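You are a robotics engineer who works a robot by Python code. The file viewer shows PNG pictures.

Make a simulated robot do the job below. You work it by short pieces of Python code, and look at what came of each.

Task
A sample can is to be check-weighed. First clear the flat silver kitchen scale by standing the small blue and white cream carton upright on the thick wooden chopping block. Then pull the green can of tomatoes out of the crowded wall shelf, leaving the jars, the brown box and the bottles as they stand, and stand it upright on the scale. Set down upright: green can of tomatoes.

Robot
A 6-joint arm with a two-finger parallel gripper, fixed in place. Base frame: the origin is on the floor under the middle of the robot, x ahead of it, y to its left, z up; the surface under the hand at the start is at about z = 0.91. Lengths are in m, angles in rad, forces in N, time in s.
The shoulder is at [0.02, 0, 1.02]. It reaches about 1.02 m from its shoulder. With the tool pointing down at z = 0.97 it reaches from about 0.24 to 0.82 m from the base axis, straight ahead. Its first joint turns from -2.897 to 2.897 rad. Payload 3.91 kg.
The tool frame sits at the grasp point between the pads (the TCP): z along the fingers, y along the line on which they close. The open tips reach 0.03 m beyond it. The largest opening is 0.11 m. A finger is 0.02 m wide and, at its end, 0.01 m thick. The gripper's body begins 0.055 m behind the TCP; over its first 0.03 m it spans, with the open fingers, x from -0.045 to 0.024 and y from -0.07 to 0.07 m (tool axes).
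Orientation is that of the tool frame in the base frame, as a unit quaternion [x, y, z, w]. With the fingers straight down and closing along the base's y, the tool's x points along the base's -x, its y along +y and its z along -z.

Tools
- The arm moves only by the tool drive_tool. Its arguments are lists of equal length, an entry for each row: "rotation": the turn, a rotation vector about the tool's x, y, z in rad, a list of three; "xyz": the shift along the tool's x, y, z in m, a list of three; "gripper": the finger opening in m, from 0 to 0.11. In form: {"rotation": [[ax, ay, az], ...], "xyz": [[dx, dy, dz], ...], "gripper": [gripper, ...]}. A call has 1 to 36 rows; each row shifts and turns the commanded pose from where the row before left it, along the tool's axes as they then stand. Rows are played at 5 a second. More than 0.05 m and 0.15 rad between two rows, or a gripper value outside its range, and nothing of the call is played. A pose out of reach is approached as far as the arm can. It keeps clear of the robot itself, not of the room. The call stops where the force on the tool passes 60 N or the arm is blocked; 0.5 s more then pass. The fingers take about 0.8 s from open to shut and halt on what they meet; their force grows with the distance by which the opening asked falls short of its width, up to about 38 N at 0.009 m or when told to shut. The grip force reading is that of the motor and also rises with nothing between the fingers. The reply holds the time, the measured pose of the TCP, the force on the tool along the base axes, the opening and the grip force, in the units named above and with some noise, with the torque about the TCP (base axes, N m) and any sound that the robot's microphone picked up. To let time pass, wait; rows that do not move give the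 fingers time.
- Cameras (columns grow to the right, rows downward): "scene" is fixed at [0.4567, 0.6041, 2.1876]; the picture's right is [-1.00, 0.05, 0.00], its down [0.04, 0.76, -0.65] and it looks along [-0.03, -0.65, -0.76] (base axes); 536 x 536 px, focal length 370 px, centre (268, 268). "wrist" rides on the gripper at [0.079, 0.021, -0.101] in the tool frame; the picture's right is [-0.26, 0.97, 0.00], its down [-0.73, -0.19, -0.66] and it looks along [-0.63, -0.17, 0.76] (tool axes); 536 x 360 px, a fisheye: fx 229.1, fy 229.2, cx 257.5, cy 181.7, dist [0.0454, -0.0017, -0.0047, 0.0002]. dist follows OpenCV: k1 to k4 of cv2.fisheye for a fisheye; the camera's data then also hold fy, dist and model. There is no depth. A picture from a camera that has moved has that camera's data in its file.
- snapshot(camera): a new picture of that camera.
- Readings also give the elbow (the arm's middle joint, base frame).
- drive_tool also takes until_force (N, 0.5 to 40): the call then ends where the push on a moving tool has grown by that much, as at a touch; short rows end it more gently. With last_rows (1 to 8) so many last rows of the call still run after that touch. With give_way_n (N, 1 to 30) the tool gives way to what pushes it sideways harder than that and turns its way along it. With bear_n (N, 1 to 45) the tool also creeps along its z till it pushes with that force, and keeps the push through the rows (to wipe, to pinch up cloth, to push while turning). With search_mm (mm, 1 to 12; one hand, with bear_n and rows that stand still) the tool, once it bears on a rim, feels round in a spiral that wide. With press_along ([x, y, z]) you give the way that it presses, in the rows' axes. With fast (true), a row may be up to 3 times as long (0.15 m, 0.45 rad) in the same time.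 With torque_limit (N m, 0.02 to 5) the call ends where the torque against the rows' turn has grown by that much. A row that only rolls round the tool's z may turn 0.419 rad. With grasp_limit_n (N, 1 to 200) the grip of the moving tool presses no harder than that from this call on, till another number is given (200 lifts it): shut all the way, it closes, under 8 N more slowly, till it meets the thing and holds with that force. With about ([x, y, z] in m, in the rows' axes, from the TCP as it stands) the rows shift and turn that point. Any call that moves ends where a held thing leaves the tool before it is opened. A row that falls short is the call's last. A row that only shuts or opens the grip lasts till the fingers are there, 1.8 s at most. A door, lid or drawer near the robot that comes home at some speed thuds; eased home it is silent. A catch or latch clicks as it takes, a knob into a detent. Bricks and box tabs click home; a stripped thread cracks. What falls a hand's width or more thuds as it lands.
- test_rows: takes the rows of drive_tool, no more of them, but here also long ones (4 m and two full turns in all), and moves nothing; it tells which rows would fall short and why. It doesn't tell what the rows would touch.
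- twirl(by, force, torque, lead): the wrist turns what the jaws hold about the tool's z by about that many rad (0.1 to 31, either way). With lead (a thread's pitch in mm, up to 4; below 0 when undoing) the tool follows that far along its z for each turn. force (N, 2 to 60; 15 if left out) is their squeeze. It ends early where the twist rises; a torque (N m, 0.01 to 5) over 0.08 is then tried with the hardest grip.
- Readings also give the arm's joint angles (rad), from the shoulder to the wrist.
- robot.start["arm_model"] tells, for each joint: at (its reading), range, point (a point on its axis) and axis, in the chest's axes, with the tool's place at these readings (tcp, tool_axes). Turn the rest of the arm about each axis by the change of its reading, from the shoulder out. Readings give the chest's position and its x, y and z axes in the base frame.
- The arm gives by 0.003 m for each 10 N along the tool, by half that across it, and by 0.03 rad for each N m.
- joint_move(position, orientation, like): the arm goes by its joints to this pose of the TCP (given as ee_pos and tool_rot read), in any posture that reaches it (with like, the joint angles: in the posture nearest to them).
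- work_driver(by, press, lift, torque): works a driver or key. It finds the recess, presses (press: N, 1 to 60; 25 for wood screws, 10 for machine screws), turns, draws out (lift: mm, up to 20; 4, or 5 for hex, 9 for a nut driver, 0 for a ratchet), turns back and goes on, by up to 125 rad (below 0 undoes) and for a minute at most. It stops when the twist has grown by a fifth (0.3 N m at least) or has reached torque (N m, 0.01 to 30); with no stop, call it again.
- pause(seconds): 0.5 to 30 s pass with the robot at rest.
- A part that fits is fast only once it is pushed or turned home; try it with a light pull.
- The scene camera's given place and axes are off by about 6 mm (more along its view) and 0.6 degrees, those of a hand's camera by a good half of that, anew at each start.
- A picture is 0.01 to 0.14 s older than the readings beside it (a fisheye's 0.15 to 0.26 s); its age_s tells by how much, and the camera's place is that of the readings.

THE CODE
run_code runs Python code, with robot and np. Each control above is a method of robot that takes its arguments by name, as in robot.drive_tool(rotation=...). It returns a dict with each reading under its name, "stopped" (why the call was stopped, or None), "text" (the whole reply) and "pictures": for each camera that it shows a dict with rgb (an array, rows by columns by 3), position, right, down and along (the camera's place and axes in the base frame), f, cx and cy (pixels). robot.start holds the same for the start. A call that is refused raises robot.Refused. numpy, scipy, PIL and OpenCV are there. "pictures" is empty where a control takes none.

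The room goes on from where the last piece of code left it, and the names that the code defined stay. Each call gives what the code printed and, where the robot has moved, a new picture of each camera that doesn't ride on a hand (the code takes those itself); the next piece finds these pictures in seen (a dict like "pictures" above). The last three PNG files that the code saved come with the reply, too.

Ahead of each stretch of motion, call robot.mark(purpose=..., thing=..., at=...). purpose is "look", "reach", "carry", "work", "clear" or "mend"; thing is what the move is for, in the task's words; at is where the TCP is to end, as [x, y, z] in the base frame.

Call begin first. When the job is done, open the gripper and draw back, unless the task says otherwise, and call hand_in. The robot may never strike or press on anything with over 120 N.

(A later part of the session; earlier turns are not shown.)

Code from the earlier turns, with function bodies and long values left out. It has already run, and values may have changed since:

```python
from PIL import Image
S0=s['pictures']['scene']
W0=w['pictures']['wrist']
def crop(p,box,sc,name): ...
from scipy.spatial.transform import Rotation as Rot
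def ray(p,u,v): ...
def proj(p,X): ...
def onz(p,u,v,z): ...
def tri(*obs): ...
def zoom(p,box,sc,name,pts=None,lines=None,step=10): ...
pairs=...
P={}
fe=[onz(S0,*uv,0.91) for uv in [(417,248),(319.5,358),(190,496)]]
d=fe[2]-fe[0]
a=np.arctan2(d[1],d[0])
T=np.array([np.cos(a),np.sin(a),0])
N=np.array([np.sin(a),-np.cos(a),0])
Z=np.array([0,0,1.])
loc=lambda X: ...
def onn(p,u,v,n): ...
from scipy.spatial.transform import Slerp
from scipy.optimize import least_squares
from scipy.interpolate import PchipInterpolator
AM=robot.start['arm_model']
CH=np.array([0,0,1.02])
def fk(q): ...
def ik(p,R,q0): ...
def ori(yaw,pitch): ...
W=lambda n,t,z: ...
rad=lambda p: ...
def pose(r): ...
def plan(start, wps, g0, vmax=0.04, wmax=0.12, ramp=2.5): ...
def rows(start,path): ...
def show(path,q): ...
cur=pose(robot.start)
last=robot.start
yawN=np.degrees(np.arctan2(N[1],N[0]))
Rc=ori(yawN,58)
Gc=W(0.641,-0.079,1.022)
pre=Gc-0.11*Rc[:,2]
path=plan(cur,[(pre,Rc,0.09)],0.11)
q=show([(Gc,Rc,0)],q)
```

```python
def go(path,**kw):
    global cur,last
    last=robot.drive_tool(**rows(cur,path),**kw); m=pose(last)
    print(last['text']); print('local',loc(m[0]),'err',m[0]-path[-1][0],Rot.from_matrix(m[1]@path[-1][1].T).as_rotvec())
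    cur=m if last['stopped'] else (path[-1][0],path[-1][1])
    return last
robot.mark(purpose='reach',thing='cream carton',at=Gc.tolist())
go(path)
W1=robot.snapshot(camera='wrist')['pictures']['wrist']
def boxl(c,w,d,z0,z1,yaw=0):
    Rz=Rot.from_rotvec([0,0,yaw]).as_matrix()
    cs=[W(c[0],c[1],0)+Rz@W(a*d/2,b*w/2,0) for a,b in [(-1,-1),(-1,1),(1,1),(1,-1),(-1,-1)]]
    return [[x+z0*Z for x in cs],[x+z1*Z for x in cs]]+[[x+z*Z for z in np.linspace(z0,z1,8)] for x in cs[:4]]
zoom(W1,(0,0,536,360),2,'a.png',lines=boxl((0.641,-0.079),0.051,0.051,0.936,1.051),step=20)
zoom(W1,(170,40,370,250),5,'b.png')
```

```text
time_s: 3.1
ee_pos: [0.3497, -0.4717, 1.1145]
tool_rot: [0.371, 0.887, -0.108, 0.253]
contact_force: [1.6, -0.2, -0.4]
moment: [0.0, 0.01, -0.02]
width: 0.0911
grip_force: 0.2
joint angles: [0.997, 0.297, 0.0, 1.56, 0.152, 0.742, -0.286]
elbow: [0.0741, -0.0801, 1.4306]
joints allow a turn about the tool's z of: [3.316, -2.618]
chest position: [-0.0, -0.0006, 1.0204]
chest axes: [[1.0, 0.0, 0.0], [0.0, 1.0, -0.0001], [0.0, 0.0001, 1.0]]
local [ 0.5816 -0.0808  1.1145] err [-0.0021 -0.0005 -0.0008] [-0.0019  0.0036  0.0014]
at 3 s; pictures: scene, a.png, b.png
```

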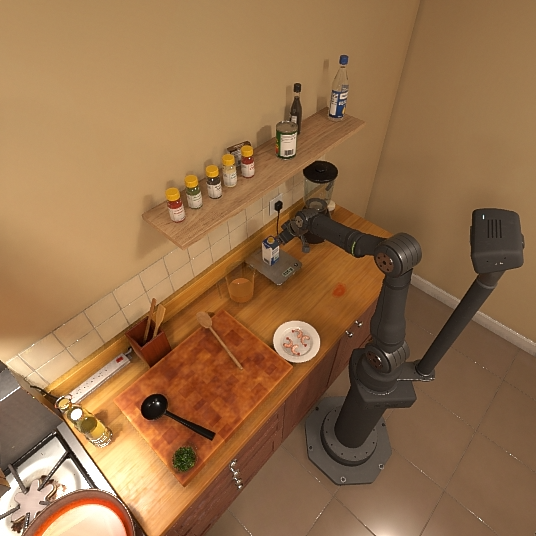

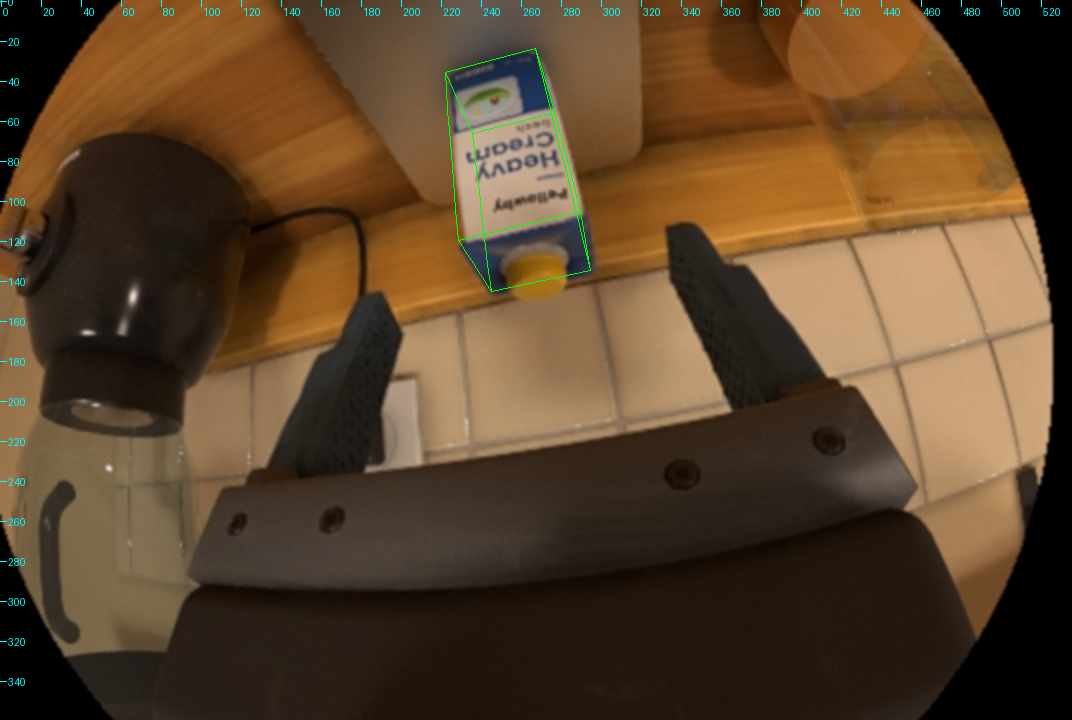

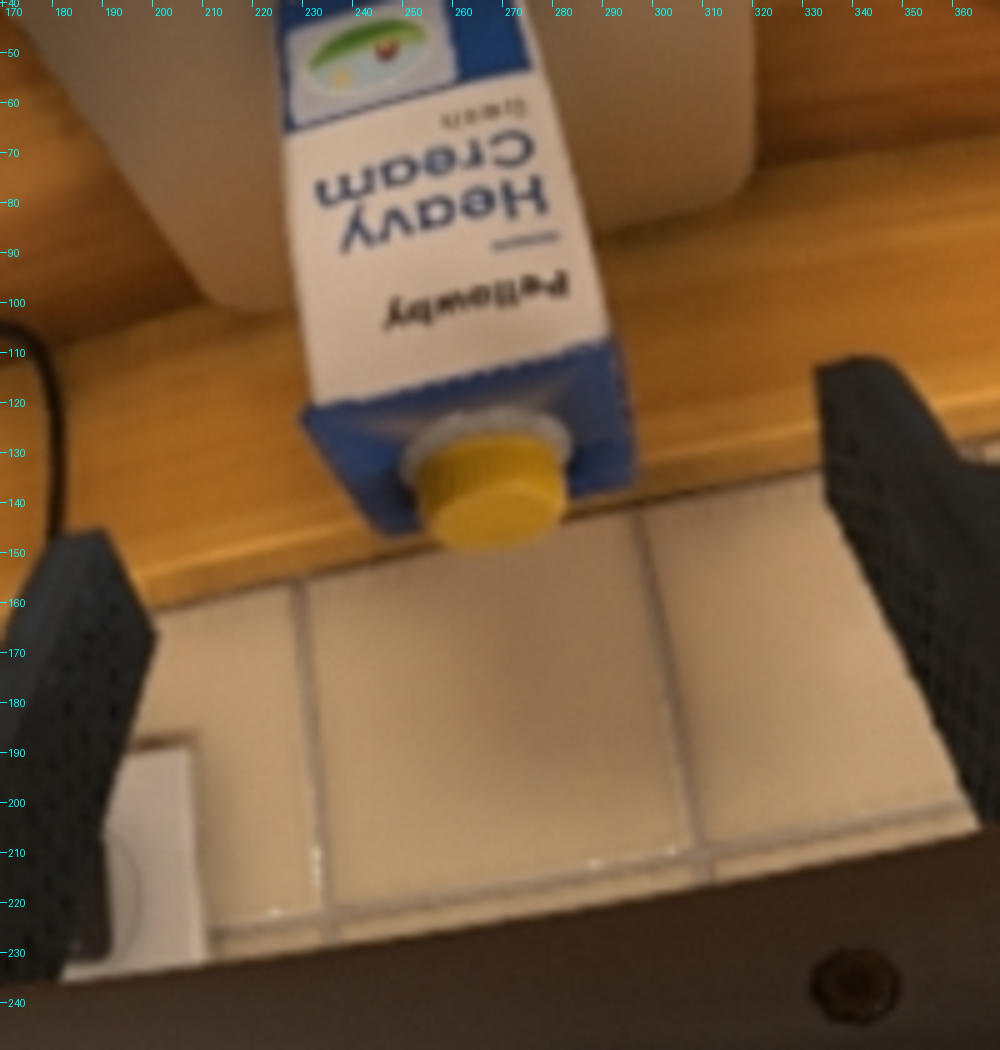

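```python
S1=seen['scene']
w1={'cap':(268.5,141.5),'c_bot_FL':(267.5,24),'c_bot_FR':(222.5,36),'c_top_FL':(292,107),'c_top_FR':(230,121.5),'c_top_BL':(296.5,136)}
for k,uv in w1.items():
    X,r=tri((S0,*pairs[k][0]),(W0,*pairs[k][1]),(W1,*uv)); X2,r2=tri((W0,*pairs[k][1]),(W1,*uv));X3,r3=tri((S0,*pairs[k][0]),(W1,*uv)); print(k,loc(X),r,loc(X2),r2,loc(X3),r3)
# tile corners
for a,b,c in [((246,221),(72.5,229),(232.5,223)),((228.5,232.5),(117.5,244),(309.5,210.5))]:
    X,r=tri((S0,*a),(W1,*c));X2,r2=tri((W0,*b),(W1,*c));print(loc(X),r,loc(X2),r2)
zoom(S1,(235,215,315,295),12,'a.png',lines=boxl((0.641,-0.079),0.051,0.051,0.936,1.051)+boxl((0.62,-0.08),0.15,0.21,0.93,0.93)[:1])
zoom(W1,(130,0,350,160),5,'b.png',lines=boxl((0.62,-0.08),0.15,0.21,0.93,0.93)[:1])
```

```text
cap [ 0.6409 -0.0782  1.0662] [0.0005, 0.001, 0.0006] [ 0.6385 -0.0777  1.0677] [0.0007, 0.0007] [ 0.6412 -0.0778  1.0657] [0.0001, 0.0001]
c_bot_FL [ 0.6139 -0.0536  0.938 ] [0.0019, 0.0014, 0.0008] [ 0.6127 -0.0537  0.9408] [0.0002, 0.0002] [ 0.6145 -0.0533  0.9364] [0.0012, 0.0012]
c_bot_FR [ 0.6136 -0.1036  0.9384] [0.0007, 0.0009, 0.0005] [ 0.6159 -0.1044  0.9353] [0.0004, 0.0004] [ 0.6128 -0.1032  0.9401] [0.0001, 0.0001]
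c_top_FL [ 0.6166 -0.0525  1.0526] [0.0011, 0.0017, 0.0006] [ 0.6125 -0.0522  1.0557] [0.0005, 0.0005] [ 0.6173 -0.0519  1.0517] [0.0, 0.0]
c_top_FR [ 0.6146 -0.1041  1.0538] [0.0015, 0.0023, 0.0008] [ 0.6049 -0.1006  1.0611] [0.0008, 0.0008] [ 0.6155 -0.1034  1.0527] [0.0002, 0.0002]
c_top_BL [ 0.6666 -0.0521  1.0531] [0.0021, 0.0025, 0.0003] [ 0.663  -0.0524  1.0559] [0.0011, 0.0011] [ 0.6673 -0.0513  1.0518] [0.0008, 0.0008]
[ 0.7849 -0.123   1.0891] [0.0449, 0.0449] [ 0.7768 -0.1129  1.1077] [0.0468, 0.0468]
[ 0.8108 -0.0189  1.0814] [0.0393, 0.0393] [0.8834 0.0004 1.0707] [0.0538, 0.0538]
at 3 s; pictures: a.png, b.png
```

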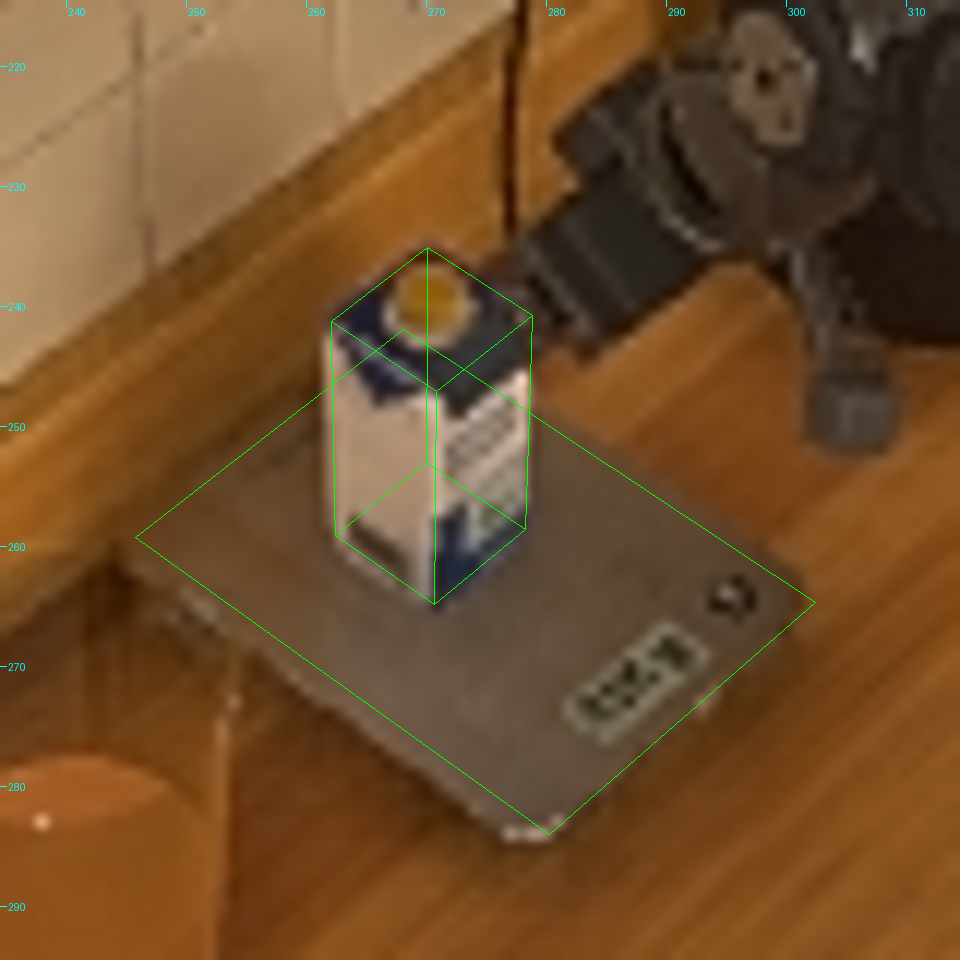

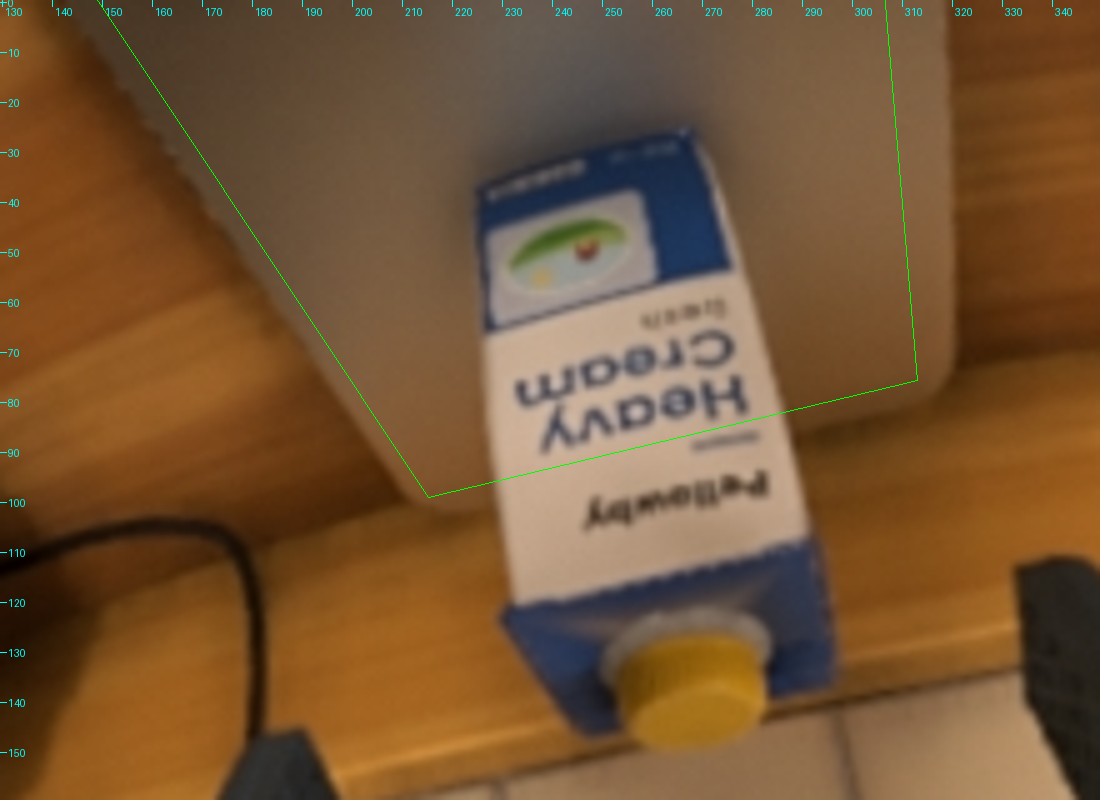

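```python
Gc=W(0.639,-0.077,1.022)
robot.mark(purpose='reach',thing='cream carton',at=Gc.tolist())
path=plan(cur,[(Gc,Rc,0.08)],0.09,vmax=0.025)
path+= [(Gc,Rc,0.0)]
go(path,grasp_limit_n=16)
W2=robot.snapshot(camera='wrist')['pictures']['wrist']
zoom(W2,(0,0,536,360),2,'a.png',lines=boxl((0.640,-0.078),0.051,0.051,0.938,1.053),step=20)
```

```text
time_s: 6.9
ee_pos: [0.3918, -0.5115, 1.0211]
tool_rot: [0.373, 0.885, -0.107, 0.256]
contact_force: [0.4, -0.1, -0.1]
moment: [-0.04, -0.02, 0.0]
width: 0.0547
grip_force: 14.2
joint angles: [0.974, 0.513, 0.0, 1.522, 0.18, 0.56, -0.304]
elbow: [0.1212, -0.1485, 1.3979]
joints allow a turn about the tool's z of: [3.316, -2.618]
chest position: [-0.0, -0.0006, 1.0204]
chest axes: [[1.0, 0.0, 0.0], [0.0, 1.0, 0.0], [0.0, 0.0, 1.0]]
local [ 0.6395 -0.0786  1.0211] err [-0.0008 -0.0015 -0.0009] [-0.0017 -0.0039 -0.0025]
at 7 s; pictures: scene, a.png
```

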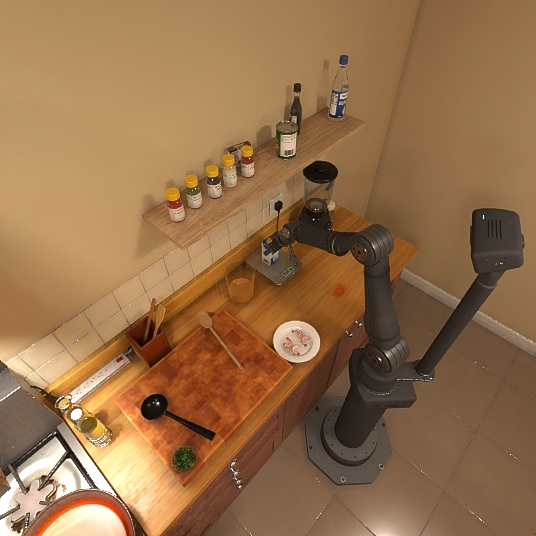

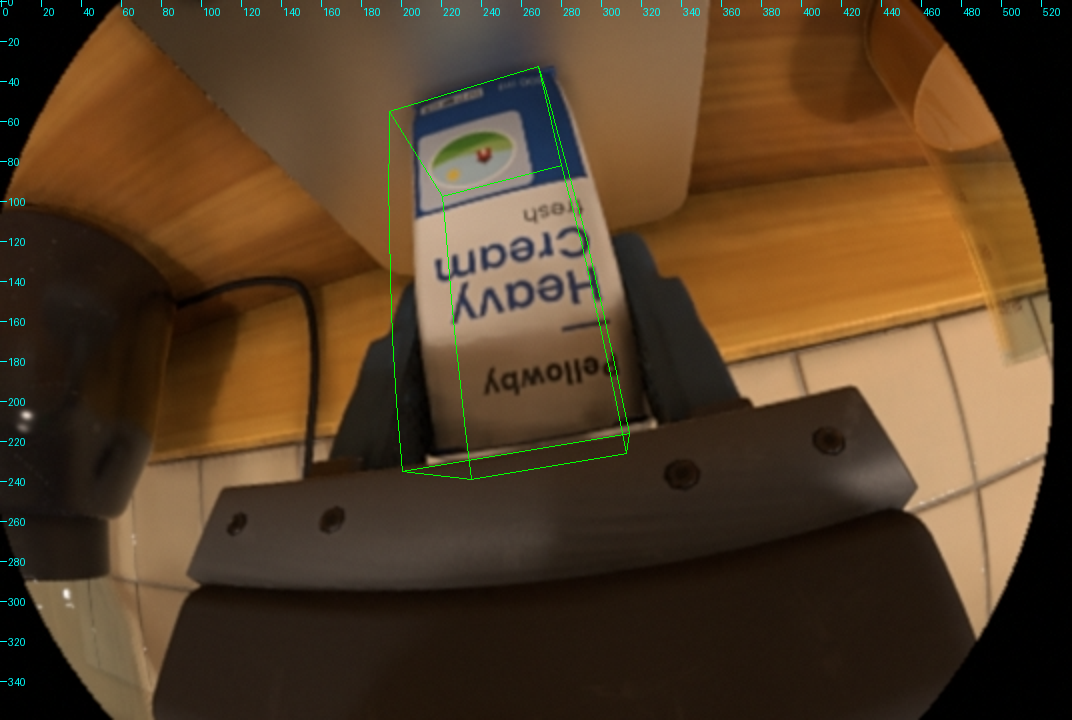

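```python
Pc=W(0.385,0.505,1.047); yP=rad(Pc)+4; Rp=ori(yP,58)
wps=[(W(0.636,-0.077,1.05),Rc,0),(W(0.565,-0.06,1.105),ori(yawN,58),0),(W(0.45,0.16,1.135),ori(-22,58),0),(W(0.39,0.46,1.125),ori(yP-3,58),0),(Pc+0.018*Z,Rp,0)]
path=plan(cur,wps,0,vmax=0.04); print(len(path)); show(path,last['joint angles'])
t=robot.test_rows(**rows(cur,path))['text'];print(t)
assert 'every row' in t
robot.mark(purpose='carry',thing='cream carton',at=Pc.tolist())
go(path)
W3=robot.snapshot(camera='wrist')['pictures']['wrist']
zoom(W3,(0,0,536,360),2,'a.png',step=20)
S3=robot.snapshot(camera='scene')['pictures']['scene']
zoom(S3,(130,300,290,460),6,'b.png',pts=[W(0.385,0.505,0.962)])
```

```text
22
[ 0.639 -0.077  1.033] [ 0.97  0.5  -0.    1.51  0.17  0.59 -0.29] 0.0 wrist [ 0.53  -0.077  1.207] 0.0
[ 0.633 -0.077  1.058] [ 0.97  0.46 -0.    1.5   0.16  0.64 -0.28] 0.0 wrist [ 0.524 -0.077  1.232] 0.0
[ 0.606 -0.072  1.084] [ 0.97  0.37  0.    1.55  0.15  0.68 -0.27] 0.0 wrist [ 0.497 -0.072  1.258] 0.0
[ 0.573 -0.063  1.102] [ 0.97  0.28 -0.    1.62  0.14  0.7  -0.25] 0.0 wrist [ 0.464 -0.063  1.276] 0.0
[ 0.543 -0.043  1.113] [ 0.95  0.2  -0.    1.68  0.17  0.72 -0.31] 0.0 wrist [ 0.434 -0.05   1.287] 0.0
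[ 0.52  -0.013  1.12 ] [ 0.9   0.14 -0.    1.73  0.18  0.74 -0.34] 0.0 wrist [ 0.413 -0.027  1.294] 0.0
[0.502 0.02  1.126] [ 0.83  0.09 -0.    1.77  0.18  0.75 -0.33] 0.0 wrist [ 0.395 -0.001  1.3  ] 0.0
[0.487 0.055 1.13 ] [ 0.76  0.05 -0.    1.8   0.16  0.75 -0.29] 0.0 wrist [0.381 0.028 1.304] 0.0
[0.473 0.09  1.133] [ 0.67  0.02 -0.    1.81  0.14  0.76 -0.25] 0.0 wrist [0.369 0.058 1.306] 0.0
[0.461 0.126 1.134] [ 0.58  0.01 -0.    1.82  0.11  0.76 -0.2 ] 0.0 wrist [0.359 0.089 1.308] 0.0
[0.449 0.163 1.135] [ 0.49  0.01 -0.    1.82  0.09  0.76 -0.16] 0.0 wrist [0.35  0.119 1.309] 0.0
[0.439 0.2   1.135] [ 0.41  0.02 -0.    1.81  0.07  0.76 -0.13] 0.0 wrist [0.343 0.149 1.309] 0.0
[0.43  0.237 1.135] [ 0.32  0.03 -0.    1.8   0.05  0.75 -0.1 ] 0.0 wrist [0.337 0.181 1.308] 0.0
[0.422 0.274 1.134] [ 0.24  0.06 -0.    1.77  0.04  0.75 -0.07] 0.0 wrist [0.332 0.212 1.308] 0.0
[0.414 0.312 1.133] [ 0.16  0.1  -0.    1.74  0.03  0.75 -0.05] 0.0 wrist [0.329 0.245 1.307] 0.0
[0.407 0.349 1.132] [ 0.09  0.14 -0.    1.69  0.02  0.75 -0.04] 0.0 wrist [0.326 0.277 1.306] 0.0
[0.401 0.387 1.13 ] [ 0.03  0.19 -0.    1.64  0.02  0.75 -0.04] 0.0 wrist [0.324 0.31  1.304] 0.0
[0.395 0.425 1.128] [-0.02  0.25 -0.    1.59  0.04  0.75 -0.07] 0.0 wrist [0.324 0.342 1.302] 0.0
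[0.39  0.462 1.125] [-0.06  0.3  -0.    1.52  0.07  0.76 -0.12] 0.0 wrist [0.326 0.374 1.298] 0.0
[0.387 0.488 1.097] [-0.09  0.37 -0.    1.52  0.07  0.7  -0.12] 0.0 wrist [0.325 0.398 1.271] 0.0
[0.385 0.5   1.074] [-0.11  0.41 -0.    1.52  0.07  0.66 -0.13] 0.0 wrist [0.325 0.409 1.248] 0.0
[0.385 0.505 1.065] [-0.11  0.43  0.    1.52  0.08  0.64 -0.13] 0.0 wrist [0.326 0.414 1.239] 0.0
every row is in reach
time_s: 8.8
ee_pos: [0.3547, -0.3772, 1.1209]
tool_rot: [0.311, 0.909, -0.091, 0.262]
contact_force: [0.4, 0.0, 0.3]
moment: [-0.06, 0.01, 0.0]
width: 0.0391
grip_force: 0.0
joint angles: [0.897, 0.131, 0.0, 1.738, 0.188, 0.733, -0.346]
elbow: [0.0367, -0.0187, 1.4402]
joints allow a turn about the tool's z of: [3.316, -2.618]
chest position: [-0.0, -0.0006, 1.0204]
chest axes: [[1.0, 0.0, 0.0], [0.0, 1.0, 0.0], [0.0, 0.0, 1.0]]
stopped in row 7: the held thing left the tool; the commanded pose is now the measured one
local [ 0.5177 -0.011   1.1209] err [-0.2754 -0.4561  0.0559] [-0.0033 -0.003  -0.8585]
at 9 s; pictures: scene, a.png, b.png
```

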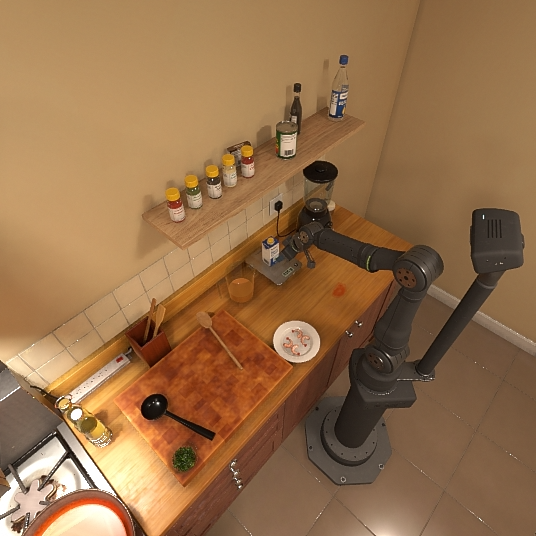

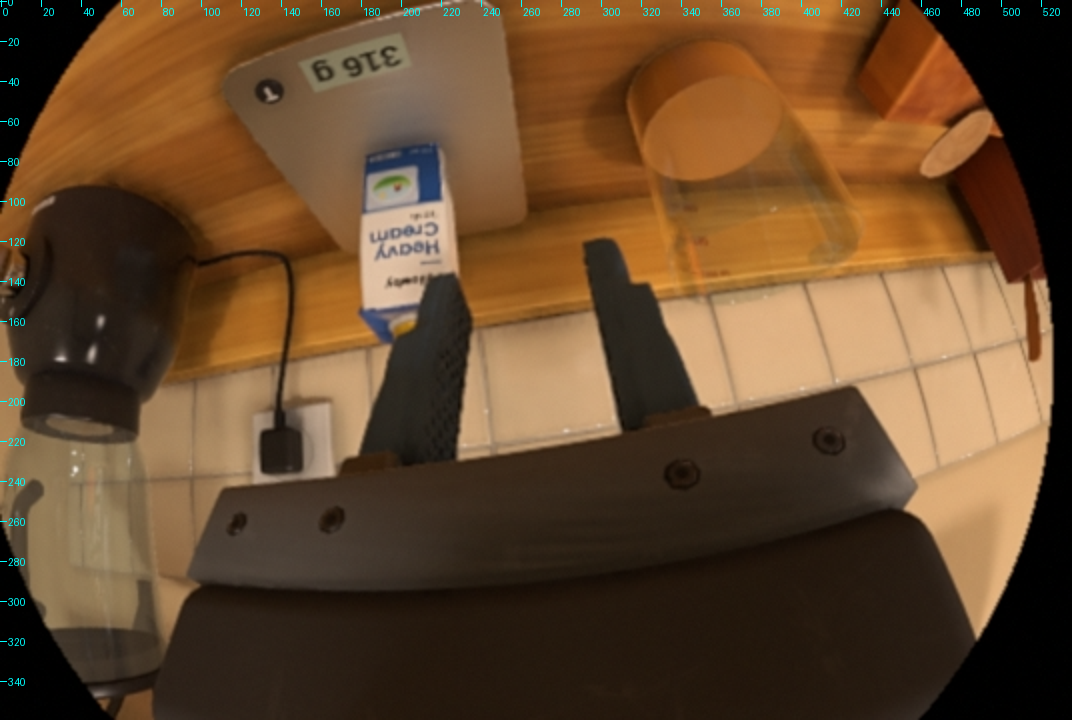

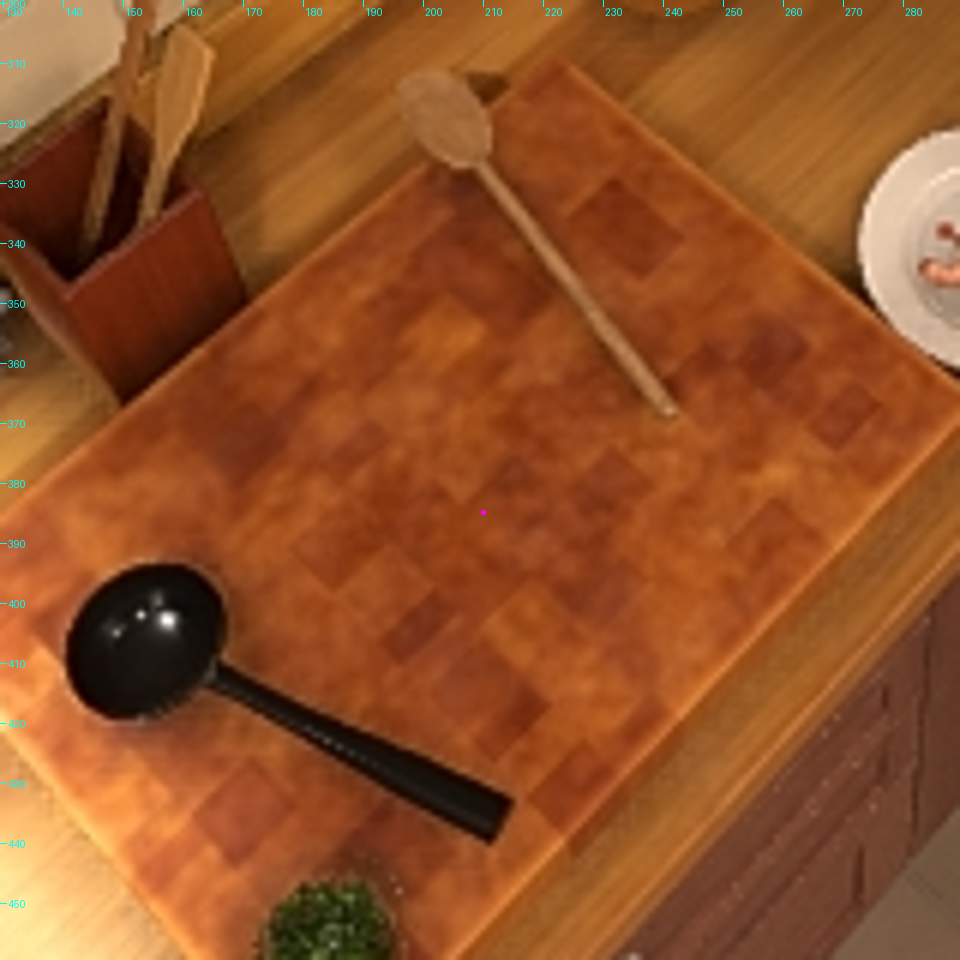

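```python
zoom(S0,(250,225,295,275),14,'t0.png');zoom(S3,(250,225,295,275),14,'t1.png')
def hcat(ns,o):
    ims=[Image.open(n) for n in ns];im=Image.new('RGB',(sum(i.width for i in ims),max(i.height for i in ims)));x=0
    for i in ims: im.paste(i,(x,0));x+=i.width
    im.save(o)
hcat(['t0.png','t1.png'],'a.png')
def bright(p,g=0.6):
    q=dict(p);q['rgb']=255*(np.asarray(p['rgb'])/255.)**g;return q
zoom(bright(W2),(150,20,380,250),5,'b.png')
p,R=pose(last);wd=last['width']
fl=[[p+R@np.array([x,s*wd/2,z]) for x,z in [(0.01,-0.05),(0.01,0),(0.01,0.03),(-0.01,0.03),(-0.01,0),(-0.01,-0.05)]] for s in(-1,1)]
zoom(bright(W3),(150,40,380,250),5,'c.png',lines=boxl((0.640,-0.078),0.051,0.051,0.938,1.053)+fl)
```

```text
at 9 s; pictures: a.png, b.png, c.png
```

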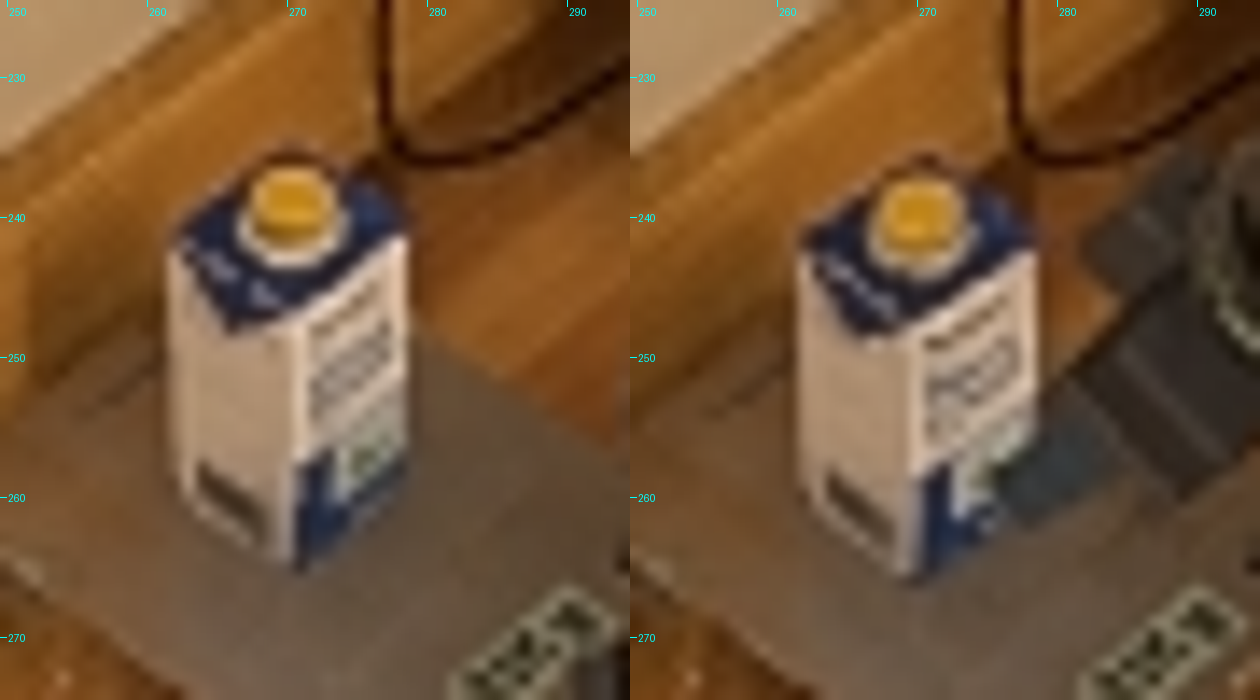

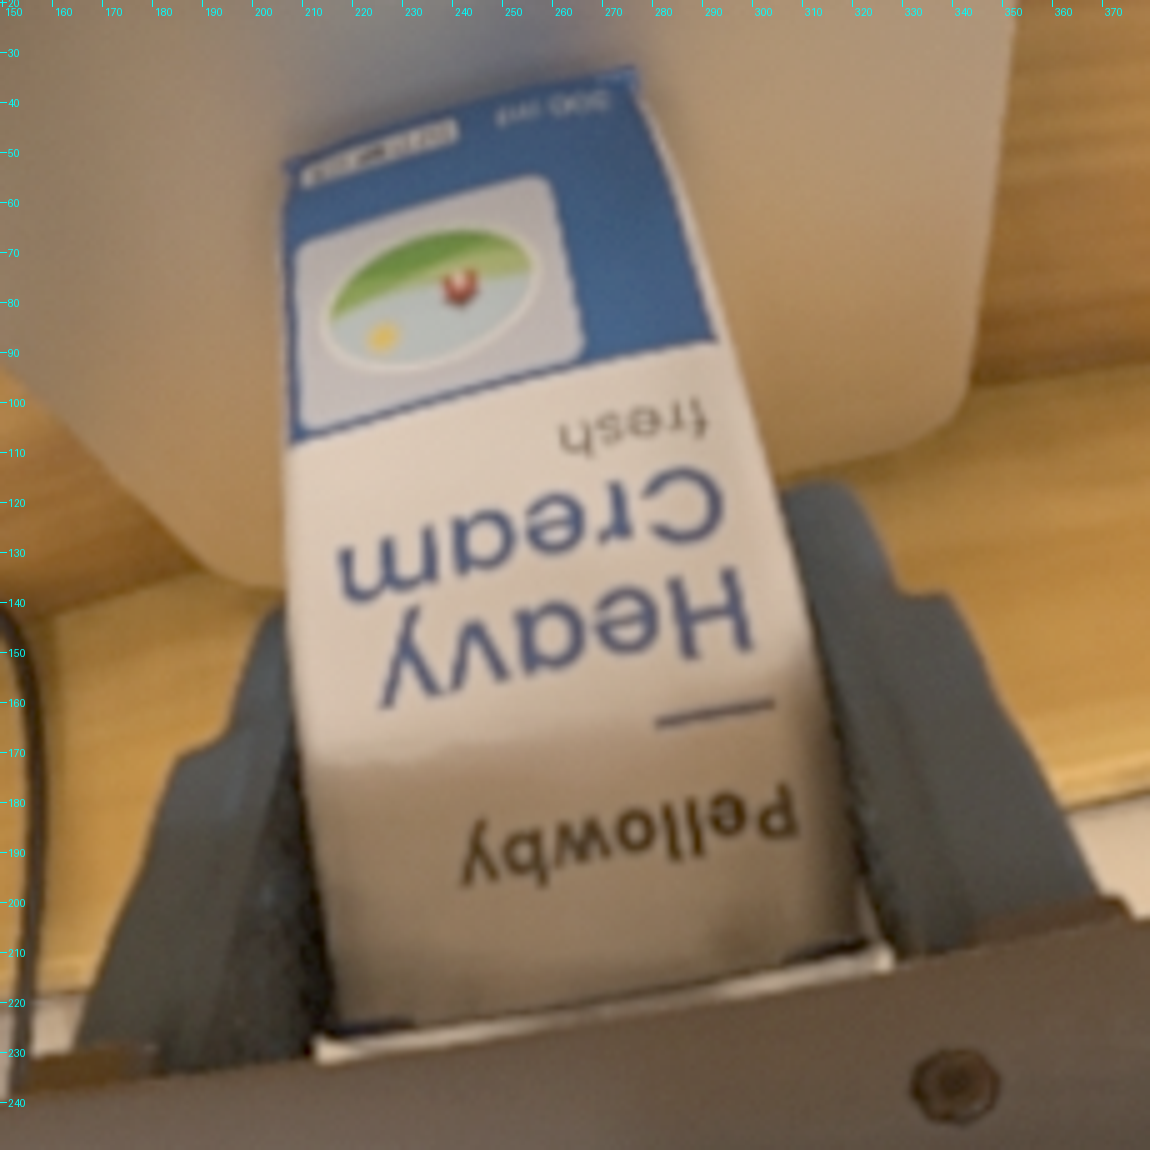

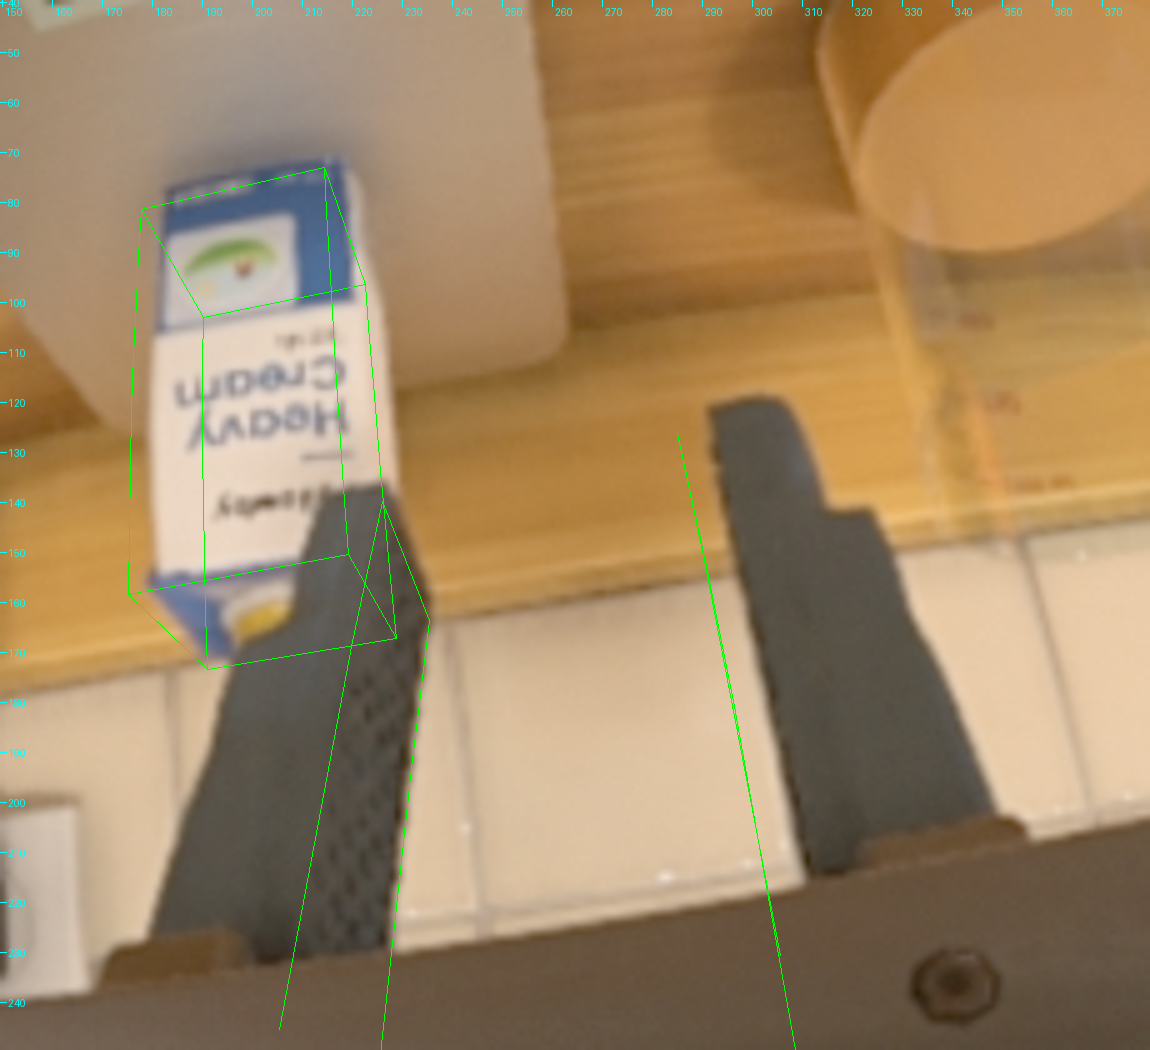

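```python
W3b=robot.snapshot(camera='wrist');print(W3b['text'],{k:v for k,v in W3b.items() if k not in('pictures','text')});W3b=W3b['pictures']['wrist']
zoom(bright(W3b,.8),(90,0,400,260),4,'a.png')
zoom(bright(W1,.8),(130,90,440,260),4,'t0.png');zoom(bright(W2,.8),(130,90,440,260),4,'t1.png')
def vcat(ns,o):
    ims=[Image.open(n) for n in ns];im=Image.new('RGB',(max(i.width for i in ims),sum(i.height for i in ims)));y=0
    for i in ims: im.paste(i,(0,y));y+=i.height
    im.save(o)
vcat(['t0.png','t1.png'],'b.png')
zoom(bright(S1,.9),(180,175,310,295),9,'c.png')
```

```text
taken {'stopped': None, 'taken': ''}
at 11 s; pictures: t1.png, b.png, c.png
```

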